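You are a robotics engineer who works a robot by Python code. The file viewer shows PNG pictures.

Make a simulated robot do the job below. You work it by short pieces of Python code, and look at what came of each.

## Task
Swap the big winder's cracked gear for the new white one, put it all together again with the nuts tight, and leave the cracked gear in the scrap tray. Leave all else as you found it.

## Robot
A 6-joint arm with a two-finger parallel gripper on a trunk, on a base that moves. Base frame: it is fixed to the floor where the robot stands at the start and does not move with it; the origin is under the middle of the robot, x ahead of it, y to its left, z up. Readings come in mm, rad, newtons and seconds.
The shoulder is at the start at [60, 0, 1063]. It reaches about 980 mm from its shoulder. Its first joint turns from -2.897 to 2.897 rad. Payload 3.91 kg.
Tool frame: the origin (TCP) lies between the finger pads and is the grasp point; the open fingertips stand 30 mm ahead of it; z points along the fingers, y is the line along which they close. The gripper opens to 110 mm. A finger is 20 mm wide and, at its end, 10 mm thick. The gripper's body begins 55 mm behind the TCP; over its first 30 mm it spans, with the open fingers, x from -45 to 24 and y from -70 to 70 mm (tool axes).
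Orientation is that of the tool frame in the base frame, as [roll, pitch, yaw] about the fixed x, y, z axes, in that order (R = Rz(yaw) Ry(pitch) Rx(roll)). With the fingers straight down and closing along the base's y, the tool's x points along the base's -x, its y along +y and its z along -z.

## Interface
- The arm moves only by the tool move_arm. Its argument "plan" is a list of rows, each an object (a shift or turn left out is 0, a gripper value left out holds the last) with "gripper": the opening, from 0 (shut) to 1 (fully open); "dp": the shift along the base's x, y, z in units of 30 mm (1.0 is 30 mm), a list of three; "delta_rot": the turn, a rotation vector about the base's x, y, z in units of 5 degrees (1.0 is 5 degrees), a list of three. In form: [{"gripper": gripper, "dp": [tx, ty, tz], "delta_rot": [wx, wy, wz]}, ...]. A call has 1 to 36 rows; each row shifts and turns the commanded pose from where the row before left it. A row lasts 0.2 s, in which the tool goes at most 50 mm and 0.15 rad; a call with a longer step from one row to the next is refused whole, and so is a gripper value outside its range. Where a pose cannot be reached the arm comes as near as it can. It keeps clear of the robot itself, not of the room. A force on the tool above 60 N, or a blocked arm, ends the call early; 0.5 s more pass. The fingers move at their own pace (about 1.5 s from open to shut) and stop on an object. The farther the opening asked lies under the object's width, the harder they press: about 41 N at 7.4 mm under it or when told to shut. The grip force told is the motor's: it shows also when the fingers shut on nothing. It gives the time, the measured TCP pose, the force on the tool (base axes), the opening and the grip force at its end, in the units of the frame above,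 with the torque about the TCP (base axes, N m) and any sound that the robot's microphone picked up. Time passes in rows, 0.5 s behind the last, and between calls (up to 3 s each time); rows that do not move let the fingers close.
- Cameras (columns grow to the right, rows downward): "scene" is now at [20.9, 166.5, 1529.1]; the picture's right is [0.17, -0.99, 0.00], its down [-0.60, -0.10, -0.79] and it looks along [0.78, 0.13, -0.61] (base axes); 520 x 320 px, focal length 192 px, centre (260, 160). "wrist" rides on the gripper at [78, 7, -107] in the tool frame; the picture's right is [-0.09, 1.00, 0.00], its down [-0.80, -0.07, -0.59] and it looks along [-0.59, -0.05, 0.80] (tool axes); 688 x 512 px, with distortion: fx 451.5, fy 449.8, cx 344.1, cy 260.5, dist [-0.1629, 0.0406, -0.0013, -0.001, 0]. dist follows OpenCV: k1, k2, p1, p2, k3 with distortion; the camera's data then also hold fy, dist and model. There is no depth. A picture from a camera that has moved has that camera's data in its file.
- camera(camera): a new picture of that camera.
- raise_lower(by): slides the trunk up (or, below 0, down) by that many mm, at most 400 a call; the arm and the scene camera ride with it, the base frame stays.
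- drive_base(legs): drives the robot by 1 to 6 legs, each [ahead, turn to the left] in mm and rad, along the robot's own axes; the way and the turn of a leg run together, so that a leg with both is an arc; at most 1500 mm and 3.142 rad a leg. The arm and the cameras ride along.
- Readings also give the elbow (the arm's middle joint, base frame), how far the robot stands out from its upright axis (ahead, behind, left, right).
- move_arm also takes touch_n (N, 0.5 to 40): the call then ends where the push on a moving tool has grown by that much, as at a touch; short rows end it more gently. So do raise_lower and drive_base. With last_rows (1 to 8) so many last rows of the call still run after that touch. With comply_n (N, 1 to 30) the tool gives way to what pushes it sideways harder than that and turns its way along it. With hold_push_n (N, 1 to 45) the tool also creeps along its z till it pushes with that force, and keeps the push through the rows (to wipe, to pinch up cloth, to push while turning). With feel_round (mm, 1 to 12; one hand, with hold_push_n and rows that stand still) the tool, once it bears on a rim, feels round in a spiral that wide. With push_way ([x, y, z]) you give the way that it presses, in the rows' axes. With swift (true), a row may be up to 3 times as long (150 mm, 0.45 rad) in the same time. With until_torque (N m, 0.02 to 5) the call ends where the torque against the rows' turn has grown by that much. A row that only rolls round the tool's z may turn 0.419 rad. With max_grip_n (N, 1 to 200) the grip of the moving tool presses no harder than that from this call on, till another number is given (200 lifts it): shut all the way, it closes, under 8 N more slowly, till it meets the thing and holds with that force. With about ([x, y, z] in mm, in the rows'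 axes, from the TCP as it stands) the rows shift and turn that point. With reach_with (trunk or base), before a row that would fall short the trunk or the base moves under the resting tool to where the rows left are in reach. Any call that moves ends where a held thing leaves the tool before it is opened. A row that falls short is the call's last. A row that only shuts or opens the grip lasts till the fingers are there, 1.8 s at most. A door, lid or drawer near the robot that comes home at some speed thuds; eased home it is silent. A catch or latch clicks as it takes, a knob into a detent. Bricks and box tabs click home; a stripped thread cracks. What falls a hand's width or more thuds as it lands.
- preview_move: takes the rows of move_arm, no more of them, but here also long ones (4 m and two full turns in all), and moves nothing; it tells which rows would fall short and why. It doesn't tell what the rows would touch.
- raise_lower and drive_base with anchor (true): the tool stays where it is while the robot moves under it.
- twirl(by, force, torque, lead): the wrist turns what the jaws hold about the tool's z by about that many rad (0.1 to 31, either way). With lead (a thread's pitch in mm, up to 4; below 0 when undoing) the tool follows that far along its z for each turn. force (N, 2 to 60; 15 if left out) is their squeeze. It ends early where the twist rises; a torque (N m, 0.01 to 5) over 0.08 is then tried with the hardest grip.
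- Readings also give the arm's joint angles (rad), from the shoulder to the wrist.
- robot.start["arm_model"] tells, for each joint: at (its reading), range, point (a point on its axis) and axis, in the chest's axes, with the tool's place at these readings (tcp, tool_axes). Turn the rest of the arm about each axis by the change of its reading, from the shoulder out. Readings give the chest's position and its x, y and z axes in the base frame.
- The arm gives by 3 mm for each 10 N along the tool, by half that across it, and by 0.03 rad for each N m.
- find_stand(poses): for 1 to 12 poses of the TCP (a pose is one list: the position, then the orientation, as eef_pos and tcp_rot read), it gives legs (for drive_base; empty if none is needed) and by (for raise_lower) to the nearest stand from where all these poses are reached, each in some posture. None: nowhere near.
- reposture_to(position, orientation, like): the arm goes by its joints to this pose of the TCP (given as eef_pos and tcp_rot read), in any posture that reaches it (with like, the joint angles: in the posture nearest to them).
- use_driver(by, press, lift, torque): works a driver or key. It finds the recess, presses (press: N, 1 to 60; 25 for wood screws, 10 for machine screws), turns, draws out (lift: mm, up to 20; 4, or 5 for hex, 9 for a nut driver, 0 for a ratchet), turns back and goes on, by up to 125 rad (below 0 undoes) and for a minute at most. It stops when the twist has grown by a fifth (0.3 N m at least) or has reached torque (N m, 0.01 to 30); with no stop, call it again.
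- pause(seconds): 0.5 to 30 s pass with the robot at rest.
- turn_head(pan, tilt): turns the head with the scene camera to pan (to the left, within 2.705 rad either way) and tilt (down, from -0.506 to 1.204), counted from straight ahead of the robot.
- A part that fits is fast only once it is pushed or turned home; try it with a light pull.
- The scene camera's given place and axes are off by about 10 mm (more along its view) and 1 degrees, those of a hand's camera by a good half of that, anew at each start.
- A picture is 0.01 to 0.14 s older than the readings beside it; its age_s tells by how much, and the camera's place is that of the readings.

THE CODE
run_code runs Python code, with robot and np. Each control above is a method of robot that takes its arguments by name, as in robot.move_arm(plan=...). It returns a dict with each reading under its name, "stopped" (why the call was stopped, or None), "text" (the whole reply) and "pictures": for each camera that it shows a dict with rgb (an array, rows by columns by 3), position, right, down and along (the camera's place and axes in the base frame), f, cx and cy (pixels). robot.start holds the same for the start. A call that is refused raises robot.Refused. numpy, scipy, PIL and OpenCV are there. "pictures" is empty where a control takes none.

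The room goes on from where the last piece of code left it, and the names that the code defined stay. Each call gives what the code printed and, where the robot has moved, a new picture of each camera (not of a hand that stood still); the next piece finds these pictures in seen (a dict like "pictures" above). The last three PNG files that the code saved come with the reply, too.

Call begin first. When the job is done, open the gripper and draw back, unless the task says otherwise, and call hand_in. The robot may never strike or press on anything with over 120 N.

Request:
begin()

```text
The code runs in /workdir/runs/start0.
t: 0.0
eef_pos: [366.6, -315.8, 1065.7]
tcp_rot: [-3.141, 0.0, 3.14]
contact_force: [-0.7, 0.3, -0.2]
wrist_torque: [0.01, -0.03, 0.01]
grip_width: 110.0
gripper_force: 0.0
joint angles: [0.799, 0.19, 0.0, 1.983, 0.0, 0.969, -0.799]
elbow: [139.0, -79.5, 1450.0]
trunk travel left (down, up): [-488.0, 122.0]
robot x, y, heading: [-1.0, 0.5, -0.005]
stands out: [424.0, 260.0, 263.0, 385.0]
chest position: [-0.4, 0.3, 1062.7]
chest axes: [[1.0, 0.0, -0.0001], [0.0, 1.0, 0.0], [0.0001, 0.0, 1.0]]
head pan, tilt: [0.168, 0.651]
at 0 s; pictures: scene, wrist
```

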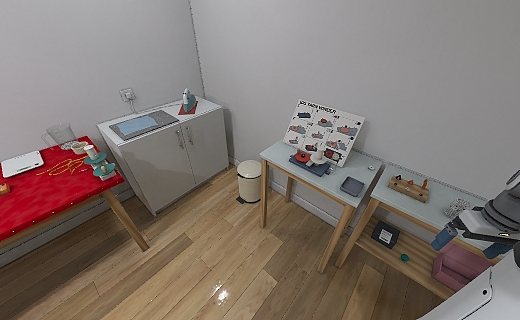

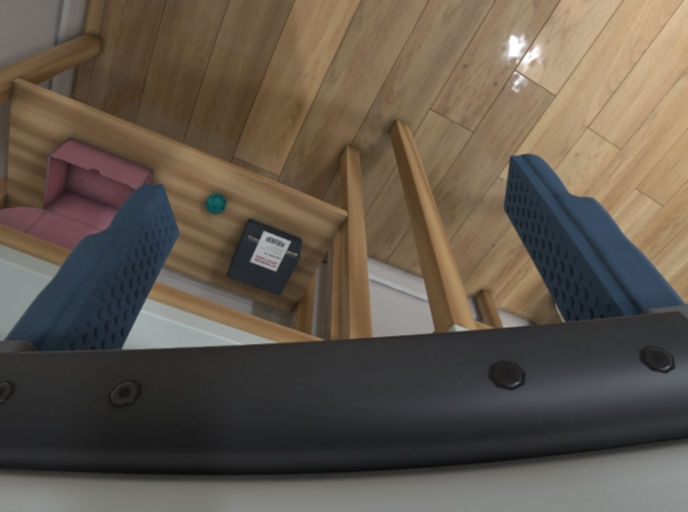

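```python
from PIL import Image
import cv2, json
s=robot.start
print(s.keys())
print(s['arm_model'])
for k,p in s['pictures'].items():
    print(k,{a:b for a,b in p.items() if a!='rgb'})
im=Image.fromarray(s['pictures']['scene']['rgb'])
im.crop((240,80,440,240)).resize((1200,960),Image.LANCZOS).save('a.png')
```

```text
dict_keys(['stopped', 'text', 't', 'eef_pos', 'tcp_rot', 'contact_force', 'wrist_torque', 'grip_width', 'gripper_force', 'joint angles', 'elbow', 'trunk travel left (down, up)', 'robot x, y, heading', 'stands out', 'chest position', 'chest axes', 'head pan, tilt', 'pictures', 'arm_model'])
{'at': [0.80006, 0.19059, 0.0, 1.98252, 0.0, 0.96831, -0.80006], 'range': [[-2.86234, 2.86234], [-1.46608, 2.05949], [0.0, 0.0], [0.03491, 2.56563], [-2.86234, 2.86234], [-2.00713, 2.00713], [-3.00197, 3.00197]], 'point': [[59.9, 0.0, -159.8], [59.9, 0.0, 0.2], [75.8, -16.3, 118.0], [138.6, -81.0, 385.8], [221.5, -166.3, 349.8], [365.9, -315.0, 207.3], [365.9, -315.0, 137.3]], 'axis': [[0.0001, 0.0, -1.0], [0.7173, 0.6967, 0.0], [0.0, 0.0, 0.0], [0.7173, 0.6967, 0.0], [0.5741, -0.5911, -0.5666], [0.7173, 0.6967, 0.0], [0.0001, -0.0001, -1.0]], 'slides': [False, False, False, False, False, False, False], 'tcp': [365.9, -315.1, 2.3], 'tool_axes': [[-1.0, -0.0001, -0.0001], [-0.0001, 1.0, -0.0001], [0.0001, -0.0001, -1.0]]}
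scene {'position': array([  20.9,  166.5, 1529.1]), 'right': array([ 0.1674, -0.9859,  0.    ]), 'down': array([-0.5982, -0.1015, -0.7949]), 'along': array([ 0.7837,  0.133 , -0.6067]), 'f': 192.1, 'cx': 260.0, 'cy': 160.0, 'age_s': 0.017}
wrist {'position': array([ 289.3, -308.5, 1170.9]), 'right': array([ 0.0871,  0.9962, -0.001 ]), 'down': array([ 0.8013, -0.0694,  0.5942]), 'along': array([ 0.5919, -0.0525, -0.8043]), 'f': 451.5, 'cx': 344.1, 'cy': 260.5, 'fy': 449.8, 'dist': array([-0.1629,  0.0406, -0.0013, -0.001 ,  0.    ]), 'model': 'radial', 'age_s': 0.032}
at 0 s; pictures: a.png
```

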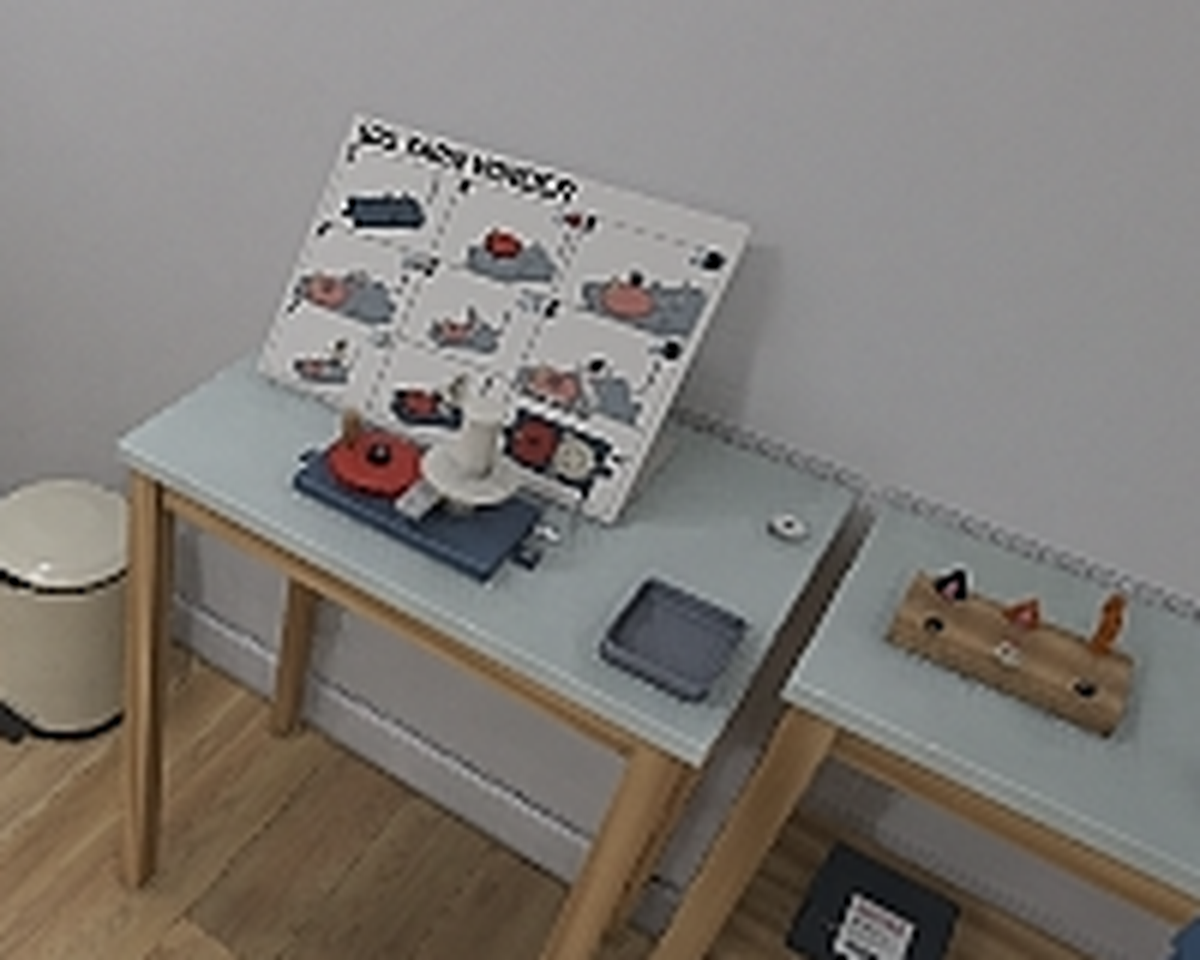

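```python
from scipy.spatial.transform import Rotation as Rot
np.set_printoptions(precision=3,suppress=True,linewidth=150)
def ray(p,u,v):
    if 'dist' in p:
        K=np.array([[p['f'],0,p['cx']],[0,p['fy'],p['cy']],[0,0,1.]])
        x,y=cv2.undistortPointsIter(np.array([[[u,v]]],float),K,np.array(p['dist']),None,None,(3,100,1e-9))[0,0]
    else:
        x=(u-p['cx'])/p['f'];y=(v-p['cy'])/p['f']
    d=x*np.array(p['right'])+y*np.array(p['down'])+np.array(p['along'])
    return np.array(p['position'],float),d/np.linalg.norm(d)
def onz(p,u,v,z):
    o,d=ray(p,u,v);return o+d*(z-o[2])/d[2]
def proj(p,X):
    X=np.atleast_2d(X)-np.array(p['position'])
    c=np.stack([X@p['right'],X@p['down'],X@p['along']],1)
    if 'dist' in p:
        K=np.array([[p['f'],0,p['cx']],[0,p['fy'],p['cy']],[0,0,1.]])
        return cv2.projectPoints(c.astype(float),np.zeros(3),np.zeros(3),K,np.array(p['dist']))[0][:,0]
    return np.stack([c[:,0]/c[:,2]*p['f']+p['cx'],c[:,1]/c[:,2]*p['f']+p['cy']],1)
def tri(obs):
    A=np.zeros((3,3));b=np.zeros(3);rs=[]
    for p,u,v in obs:
        o,d=ray(p,u,v);M=np.eye(3)-np.outer(d,d);A+=M;b+=M@o;rs.append((o,M))
    X=np.linalg.solve(A,b)
    return X,[round(float(np.linalg.norm(M@(X-o))),2) for o,M in rs]
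p=s['pictures']['scene']
for uv in [(263,227),(321,272),(338,266),(288,202)]: print(uv,onz(p,*uv,0))
for z in (650,700,750,800):
    print(z,[onz(p,*uv,z).round() for uv in [(260,153.5),(356,207),(383,162),(371,196),(303,156),(319,158),(352,186),(371.5,167.5)]])
```

```text
(263, 227) [1020.201  308.699    0.   ]
(321, 272) [ 718.312 -175.346    0.   ]
(338, 266) [ 783.878 -306.454    0.   ]
(288, 202) [1347.851  102.056    0.   ]
650 [array([1240.,  373.,  650.]), array([ 812., -255.,  650.]), array([1286., -547.,  650.]), array([ 915., -364.,  650.]), array([1263.,   39.,  650.]), array([1257.,  -81.,  650.]), array([ 984., -268.,  650.]), array([1203., -444.,  650.])]
700 [array([1171.,  362.,  700.]), array([ 767., -231.,  700.]), array([1214., -507.,  700.]), array([ 864., -333.,  700.]), array([1192.,   46.,  700.]), array([1187.,  -67.,  700.]), array([ 930., -243.,  700.]), array([1136., -410.,  700.])]
750 [array([1101.,  350.,  750.]), array([ 722., -207.,  750.]), array([1142., -466.,  750.]), array([ 813., -303.,  750.]), array([1121.,   54.,  750.]), array([1116.,  -53.,  750.]), array([ 875., -218.,  750.]), array([1068., -375.,  750.])]
800 [array([1032.,  338.,  800.]), array([ 677., -183.,  800.]), array([1070., -425.,  800.]), array([ 762., -273.,  800.]), array([1051.,   61.,  800.]), array([1046.,  -39.,  800.]), array([ 820., -194.,  800.]), array([1001., -340.,  800.])]
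at 0 s; pictures: none, as the robot has not moved
```

```python
ims=[]
for pan,tilt in [(0.9,0.6),(-0.7,0.6),(0.3,1.1),(-0.15,0.6)]:
    r=robot.turn_head(pan=pan,tilt=tilt)
    c=robot.camera(camera='scene')
    ims.append(c['pictures']['scene']['rgb'])
print(c.keys())
Image.fromarray(np.vstack([np.hstack(ims[:2]),np.hstack(ims[2:])])).resize((2080,1280),Image.LANCZOS).save('a.png')
```

```text
dict_keys(['stopped', 'text', 'taken', 'pictures'])
at 7 s; pictures: scene, wrist
```

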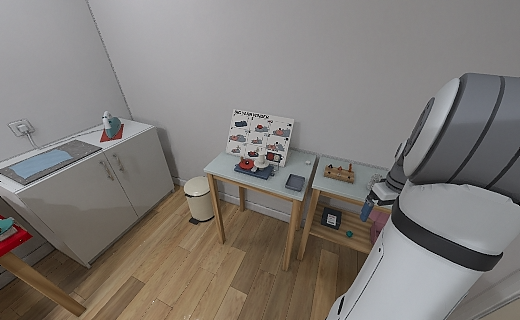

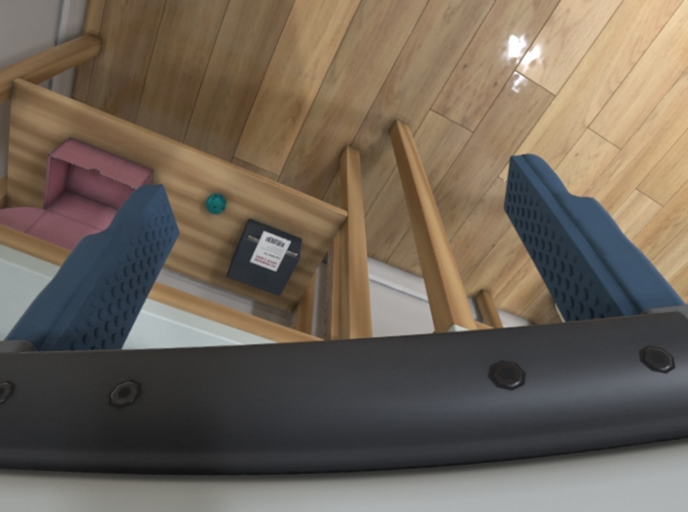

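View /workdir/runs/start0/a.png

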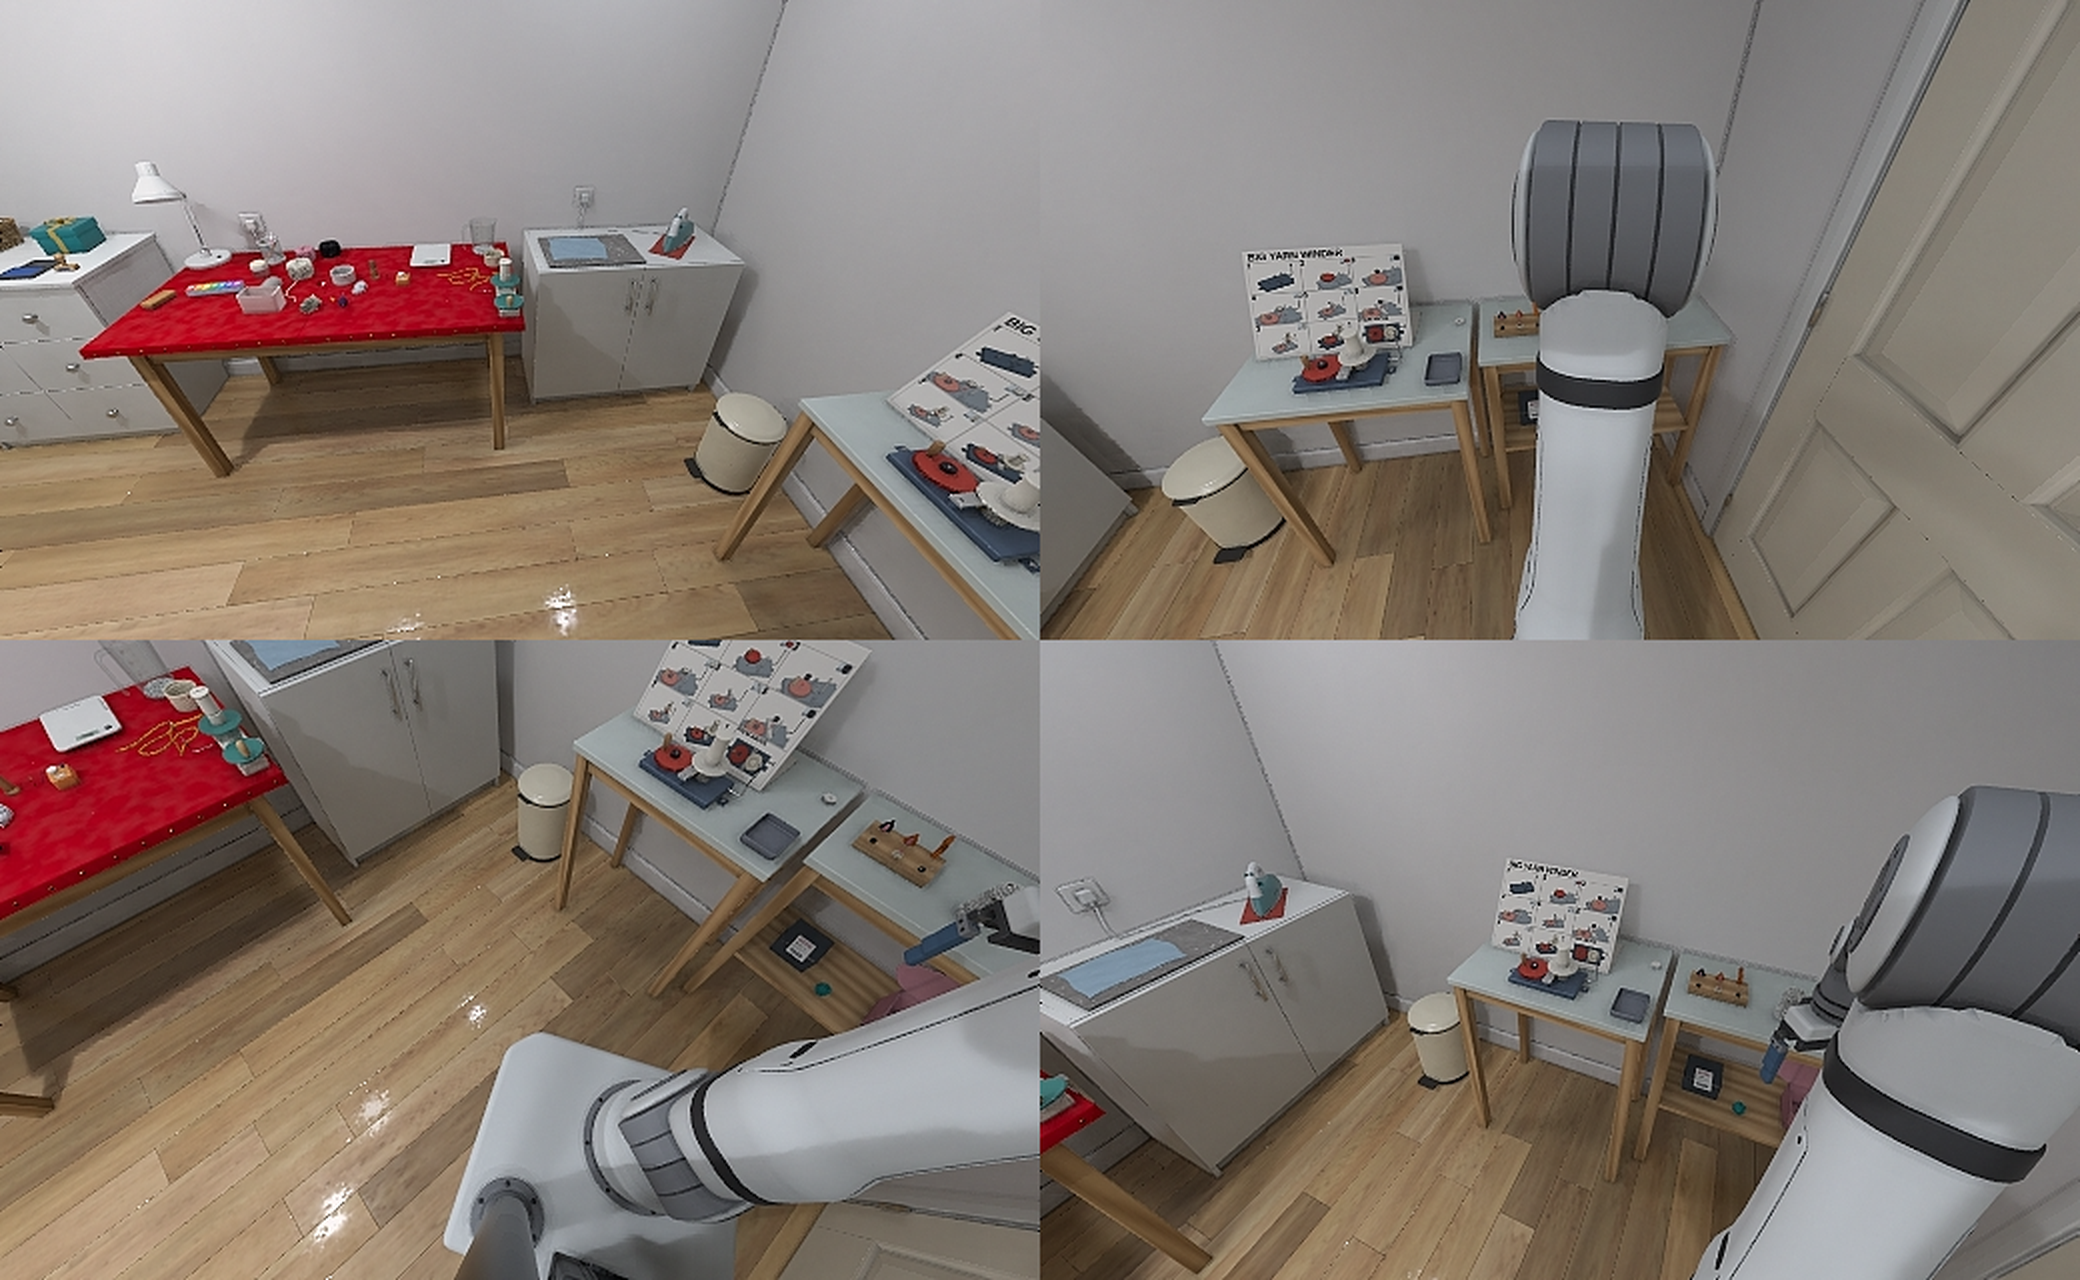

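```python
def show(r,extra=()):
    for k in ('stopped','t','eef_pos','tcp_rot','contact_force','wrist_torque','grip_width','gripper_force')+tuple(extra):
        if k in r: print(k,r[k],end=' | ')
    print()
r=robot.drive_base(legs=[[0,0.478],[640,0],[0,-1.07]])
print(r['text'])
r=robot.turn_head(pan=-0.1,tilt=0.85)
```

```text
t: 15.7
eef_pos: [702.8, -160.8, 1065.4]
tcp_rot: [-3.141, -0.002, 2.545]
contact_force: [0.2, -0.1, 0.2]
wrist_torque: [-0.01, 0.02, -0.06]
grip_width: 110.0
gripper_force: 0.1
joint angles: [0.801, 0.192, 0.0, 1.983, 0.002, 0.969, -0.803]
elbow: [648.5, 156.8, 1447.6]
trunk travel left (down, up): [-488.0, 122.0]
robot x, y, heading: [576.7, 300.3, -0.601]
stands out: [423.0, 260.0, 263.0, 386.0]
chest position: [577.2, 306.0, 1062.9]
chest axes: [[0.8273, -0.5618, 0.0001], [0.5618, 0.8273, 0.0002], [-0.0002, -0.0001, 1.0]]
head pan, tilt: [-0.15, 0.599]
at 17 s; pictures: scene, wrist
```

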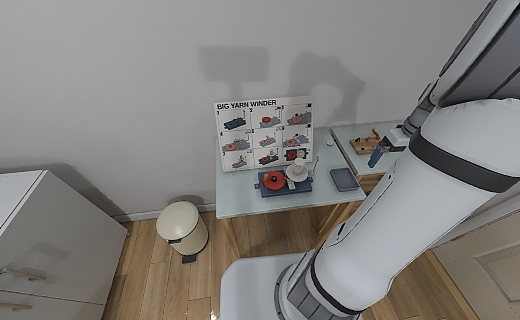

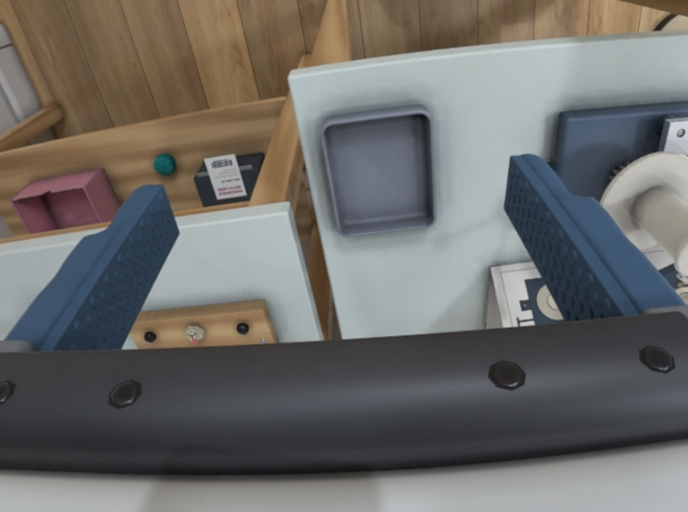

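```python
H=-0.597
RT=Rot.from_euler('z',H).as_matrix(); OT=np.array([577.,303.,0])
def T2B(x): return OT+RT@np.array(x,float)
def B2T(x): return RT.T@(np.array(x,float)-OT)
last=dict(r)
def upd(r):
    global last
    if 'eef_pos' in r: last=r
    return r
def curR(): return Rot.from_euler('xyz',last['tcp_rot']).as_matrix()
def curP(): return B2T(last['eef_pos'])
R0=np.array([[-1,0,0],[0,1,0],[0,0,-1.]])
def ori(yaw=0,tilt=0,roll=0):
    # table frame: tilt (deg) leans fingers forward (away from camera side), yaw (deg) about vertical
    return RT@Rot.from_euler('z',yaw,degrees=True).as_matrix()@Rot.from_euler('y',-tilt,degrees=True).as_matrix()@Rot.from_euler('x',roll,degrees=True).as_matrix()@R0
def rows_to(P,R=None,step=30,rstep=0.1,g=None,P0=None,Rs=None):
    P0=curP() if P0 is None else np.array(P0,float); Rs=curR() if Rs is None else Rs
    d=RT@(np.array(P,float)-P0)
    w=np.zeros(3) if R is None else Rot.from_matrix(R@Rs.T).as_rotvec()
    n=int(max(1,np.ceil(np.linalg.norm(d)/step),np.ceil(np.linalg.norm(w)/rstep)))
    row={'dp':(d/n/30).tolist(),'delta_rot':(np.degrees(w)/n/5).tolist()}
    if g is not None: row['gripper']=g
    return [dict(row) for _ in range(n)]
def st(r=None):
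    r=r or last
    Rm=RT.T@Rot.from_euler('xyz',r['tcp_rot']).as_matrix()@R0.T
    e=Rot.from_matrix(Rm).as_euler('xyz',degrees=True)
    print('t',r['t'],'P',B2T(r['eef_pos']).round(1),'roll,tilt,yaw',(e*[1,-1,1]).round(1),'F',(RT.T@np.array(r['contact_force'])).round(1),'M',(RT.T@np.array(r['wrist_torque'])).round(2),'w',r['grip_width'],'gf',r['gripper_force'],'stop',r['stopped'], [ (k,r[k]) for k in r if 'sound' in k or 'hear' in k])
def goto(P,R=None,step=30,rstep=0.1,g=None,quiet=False,**kw):
    rows=rows_to(P,R,step,rstep,g)
    while rows:
        r=upd(robot.move_arm(plan=rows[:36],**kw)); rows=rows[36:]
        if r['stopped']: break
    if not quiet: st(r)
    return r
def pic(cam='wrist'):
    p=robot.camera(camera=cam)['pictures'][cam]
    return toT(p)
def toT(p):
    q=dict(p); q['position']=B2T(p['position'])
    for k in ('right','down','along'): q[k]=RT.T@np.array(p[k])
    return q
def save(p,name='a.png',box=None,sc=2,flip=False):
    im=Image.fromarray(p['rgb'])
    if box: im=im.crop(box)
    im=im.resize((int(im.width*sc),int(im.height*sc)),Image.LANCZOS)
    if flip: im=im.rotate(180)
    im.save(name)
st()
p=toT(seen['scene'])
for uv in [(216,218),(366,199),(330,126),(262,198),(312,191),(344,180),(330,143),(223,171)]: print(uv,onz(p,*uv,750).round())
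print(robot.preview_move(plan=rows_to([470,0,1130],ori(0,35)))['text'])
```

```text
t 16.8 P [ 364.9 -312.8 1065.4] roll,tilt,yaw [-0.  -0.1  0. ] F [ 0.7  0.1 -0.5] M [-0.02 -0.01 -0.02] w 110.0 gf 0.0 stop None []
(216, 218) [375. 291. 750.]
(366, 199) [ 399. -372.  750.]
(330, 126) [ 916. -387.  750.]
(262, 198) [450.  90. 750.]
(312, 191) [ 464. -143.  750.]
(344, 180) [ 509. -315.  750.]
(330, 143) [ 766. -335.  750.]
(223, 171) [623. 269. 750.]
every row is in reach
at 17 s; pictures: scene, wrist
```

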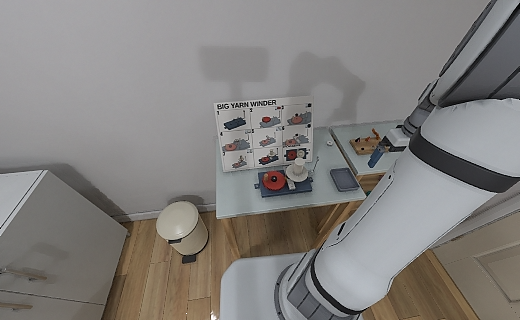

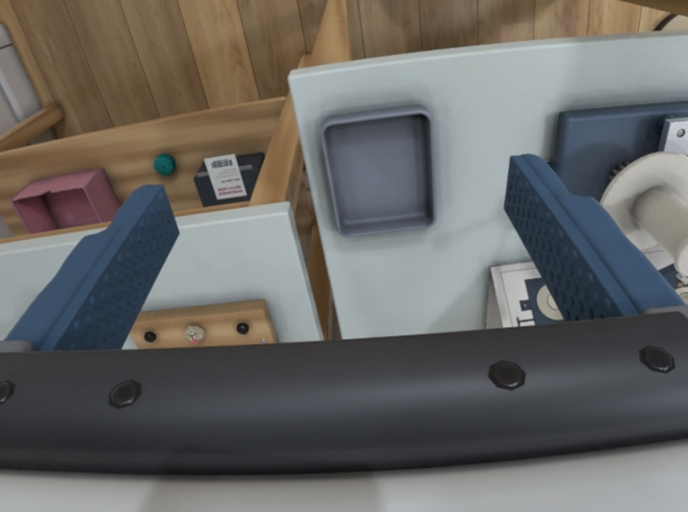

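```python
goto([470,50,1100],ori(0,25))
p1=pic(); save(p1,'a.png',flip=True)
print(last['joint angles'])
```

```text
t 19.9 P [ 470.6   49.9 1100.8] roll,tilt,yaw [-0.  24.8 -0. ] F [ 0.7 -0.6  0.1] M [ 0.01 -0.03 -0.01] w 110.0 gf 0.0 stop None []
[-0.147, -0.087, 0.0, 2.26, -0.12, 0.545, 0.237]
at 20 s; pictures: scene, wrist, a.png
```

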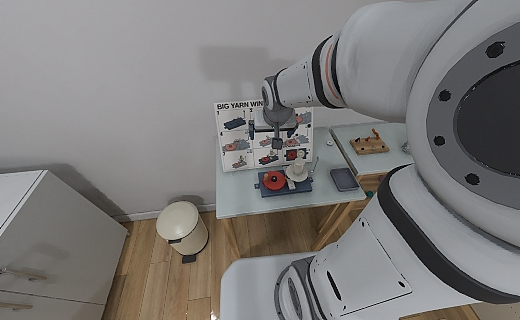

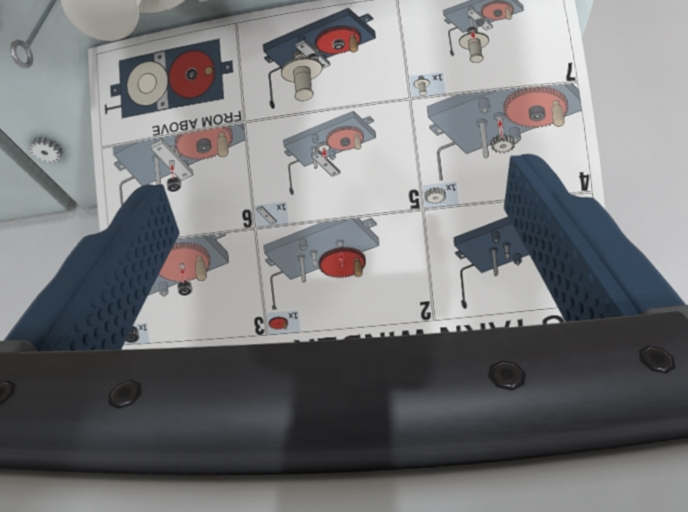

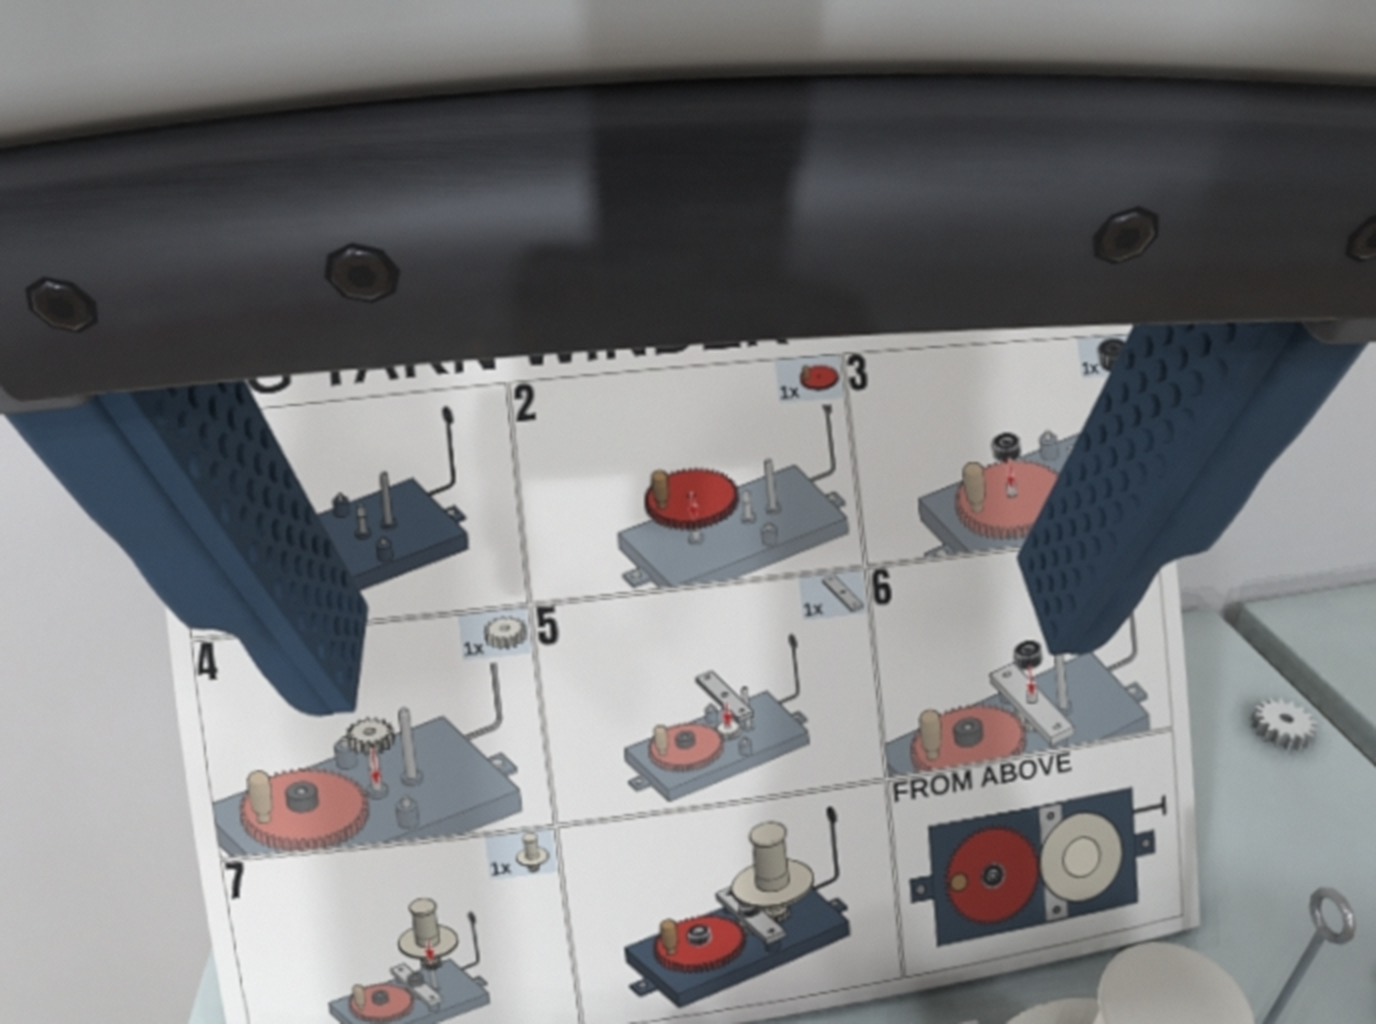

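```python
goto([560,40,1040],ori(0,22))
p2=pic(); save(p2,'a.png',box=(0,0,688,350),flip=True,sc=2.2)
goto([560,-50,1040],ori(0,22))
p3=pic(); save(p3,'b.png',box=(0,0,688,350),flip=True,sc=2.2)
goto([560,150,1040],ori(0,28))
p4=pic(); save(p4,'c.png',box=(0,0,688,350),flip=True,sc=2.2)
```

```text
t 21.2 P [ 560.1   38.2 1039.1] roll,tilt,yaw [ 0.3 22.4 -0.3] F [-0.7 -0.7  0.5] M [-0.02 -0.04  0.02] w 110.0 gf 0.0 stop None []
t 22.3 P [ 560.   -49.7 1041.2] roll,tilt,yaw [-0.1 21.8  0.4] F [1.1 0.3 0.4] M [0.03 0.01 0.01] w 110.0 gf 0.1 stop None []
t 24.2 P [ 560.2  151.9 1038.3] roll,tilt,yaw [ 0.  28.2 -0.3] F [-1.   0.3 -0.3] M [-0.    0.02 -0.01] w 110.0 gf 0.1 stop None []
at 24 s; pictures: scene, wrist, a.png, b.png, c.png
```

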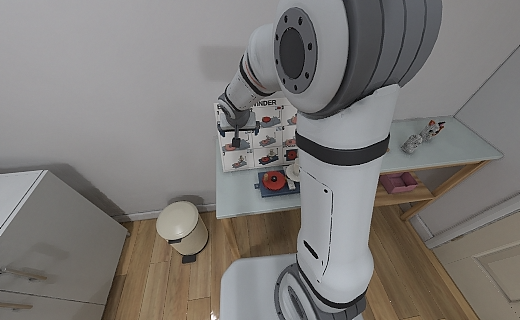

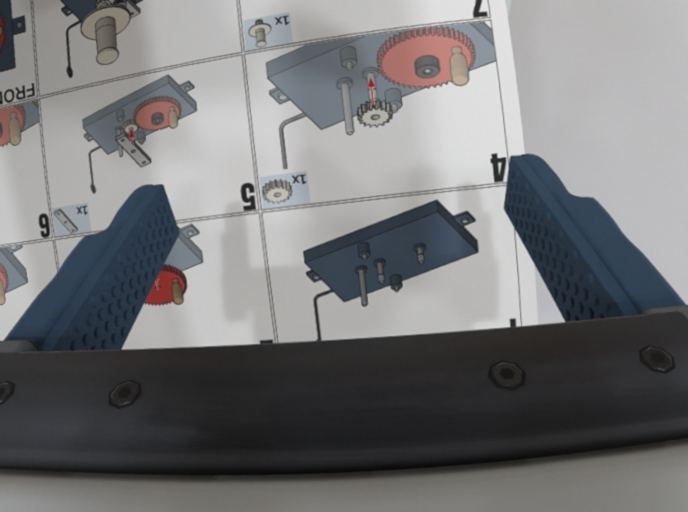

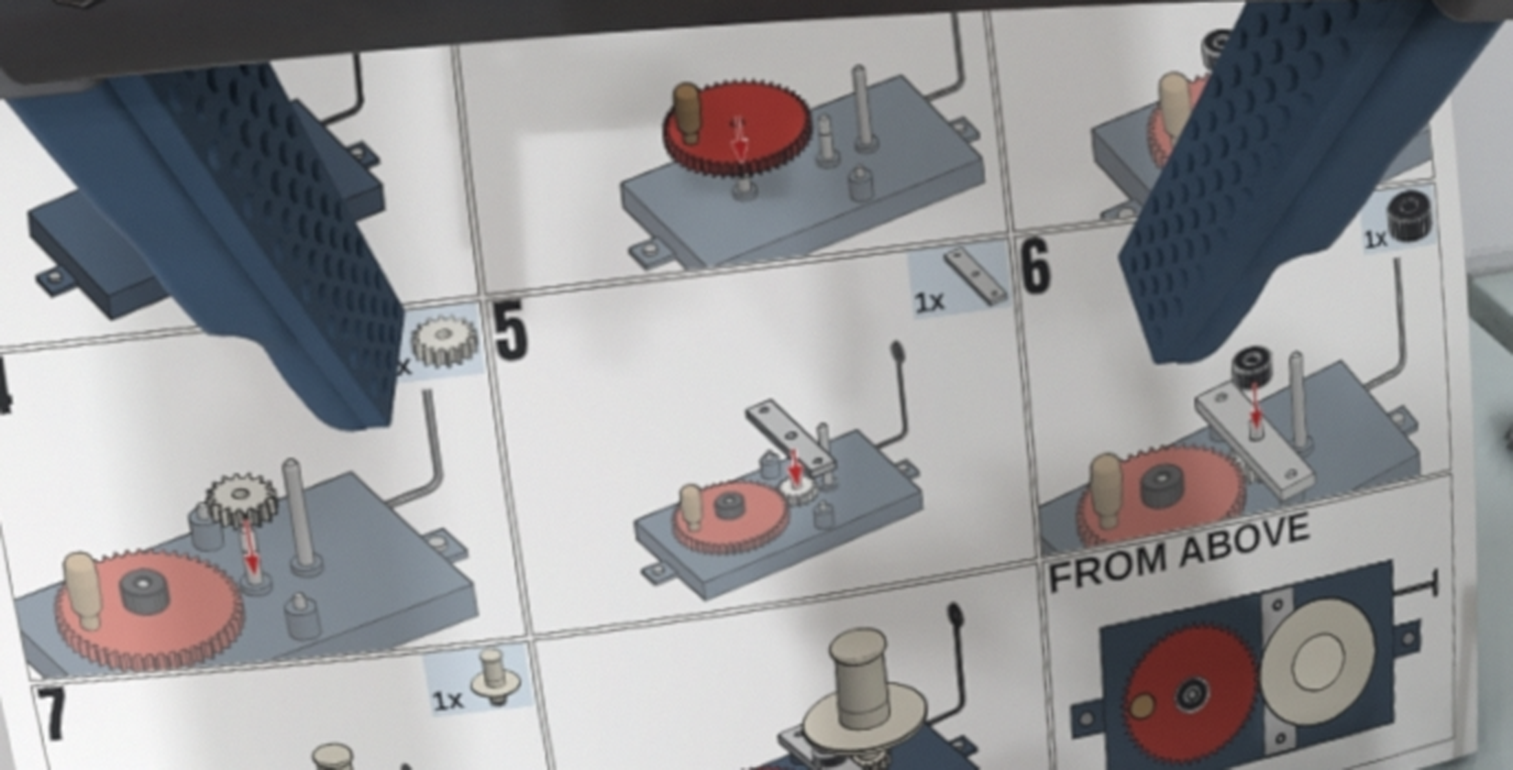

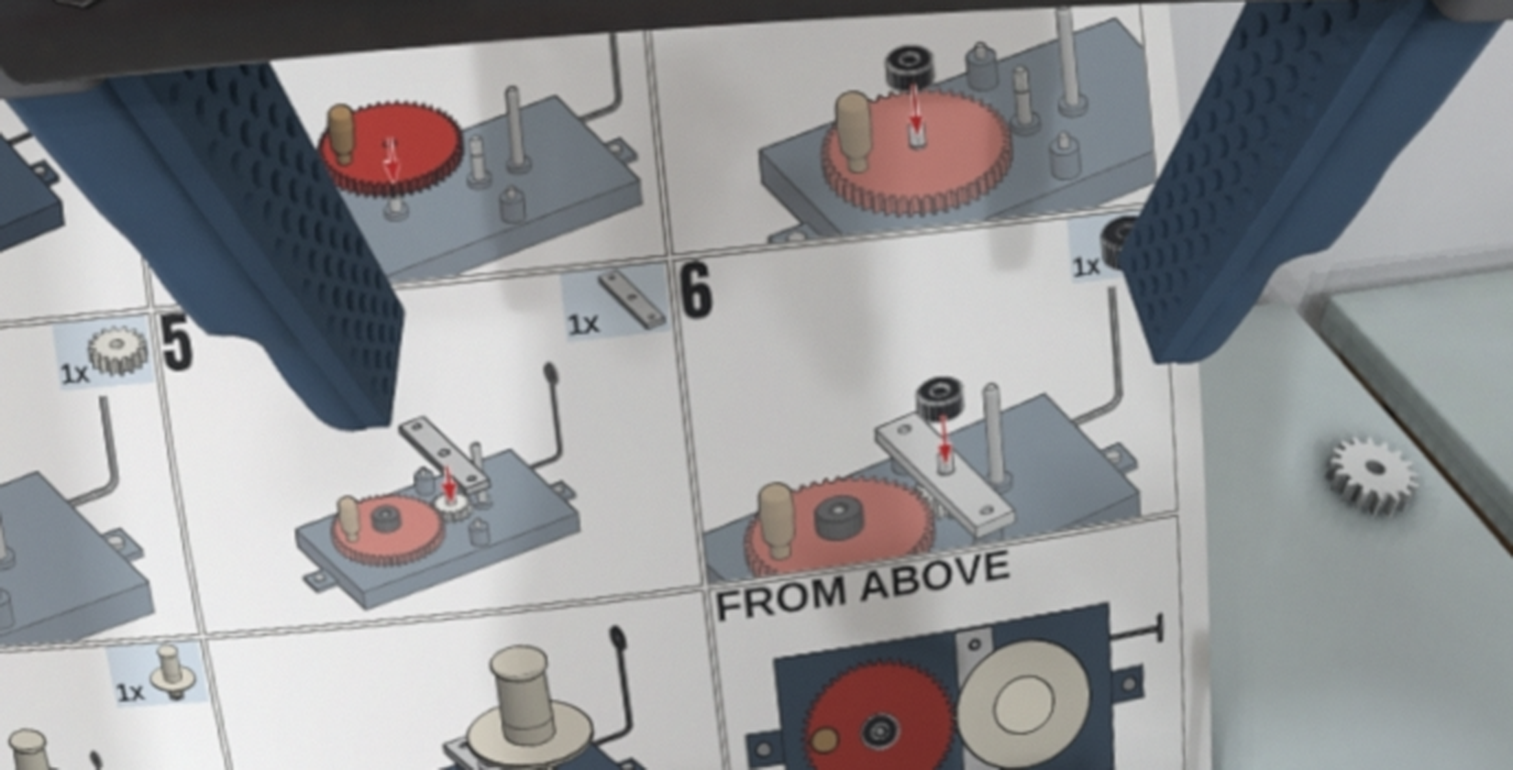

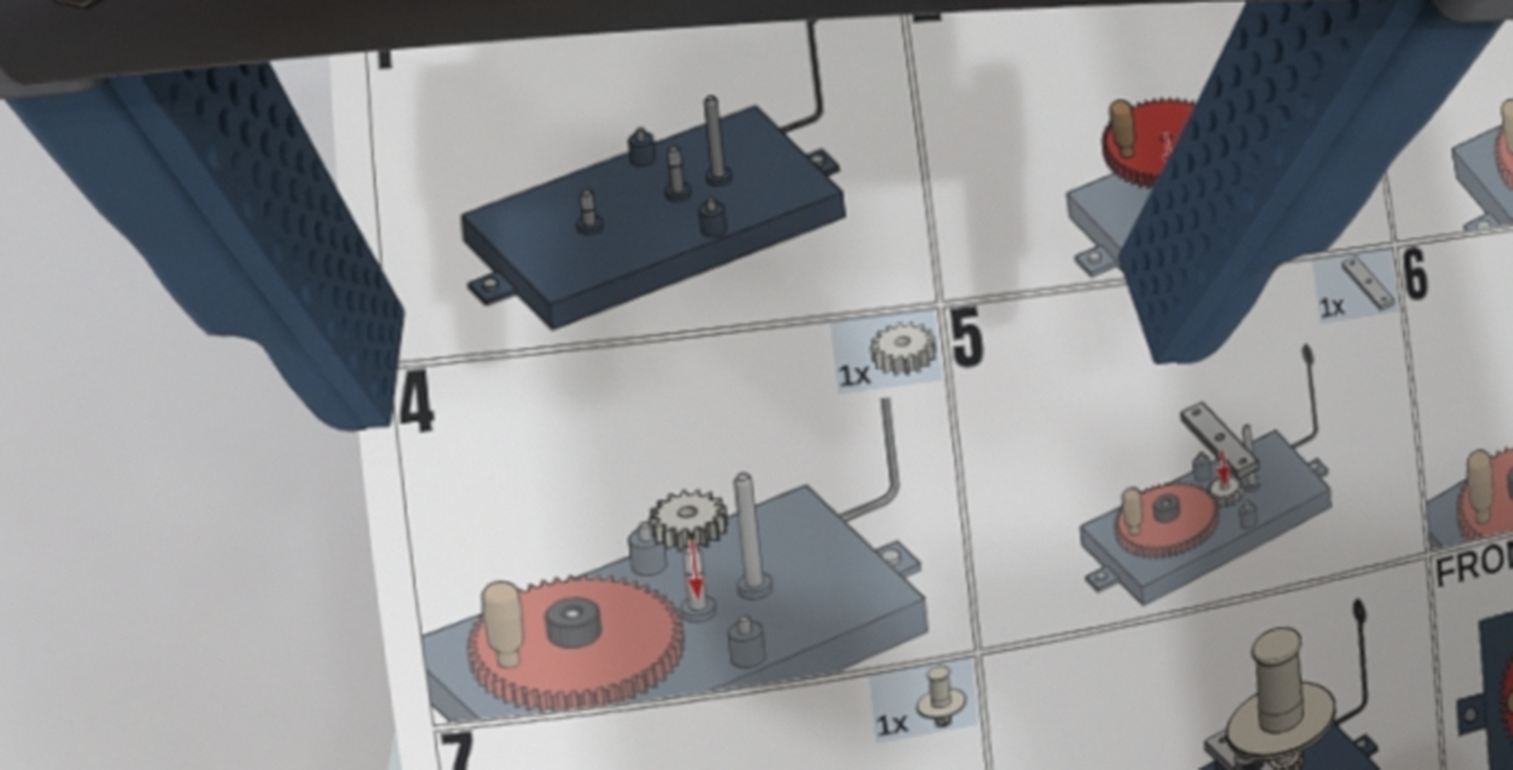

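```python
goto([470,-20,1030],ori(0,0))
w1=pic(); save(w1,'a.png',box=(0,0,688,350),flip=True,sc=2.2)
goto([540,-30,1010],ori(0,-18))
w2=pic(); save(w2,'b.png',box=(0,0,688,350),flip=True,sc=2.2)
goto([440,-30,1000],ori(0,0))
goto([420,-40,900],ori(0,25))
w3=pic(); save(w3,'c.png',box=(0,0,688,350),flip=True,sc=2.2)
```

```text
t 26.0 P [ 469.3  -21.1 1030.9] roll,tilt,yaw [ 0.3 -0.2  0.1] F [ 0.1  0.9 -0.7] M [ 0.01 -0.04  0.02] w 110.0 gf 0.0 stop None []
t 27.2 P [ 541.3  -30.7 1009.2] roll,tilt,yaw [ -0.  -18.1   0. ] F [-0.6 -0.3 -0.6] M [ 0.02 -0.02 -0.02] w 110.0 gf 0.0 stop None []
t 28.6 P [438.6 -28.6 999.6] roll,tilt,yaw [-0.1  0.1  0.1] F [-0.4 -0.5 -0.3] M [-0.02 -0.01  0.  ] w 110.0 gf 0.0 stop None []
t 29.7 P [425.8 -37.3 924.8] roll,tilt,yaw [-0.3 18.6  0.1] F [-0.2  0.2  0.2] M [0.02 0.04 0.01] w 110.0 gf 0.0 stop None []
at 30 s; pictures: scene, wrist, a.png, b.png, c.png
```

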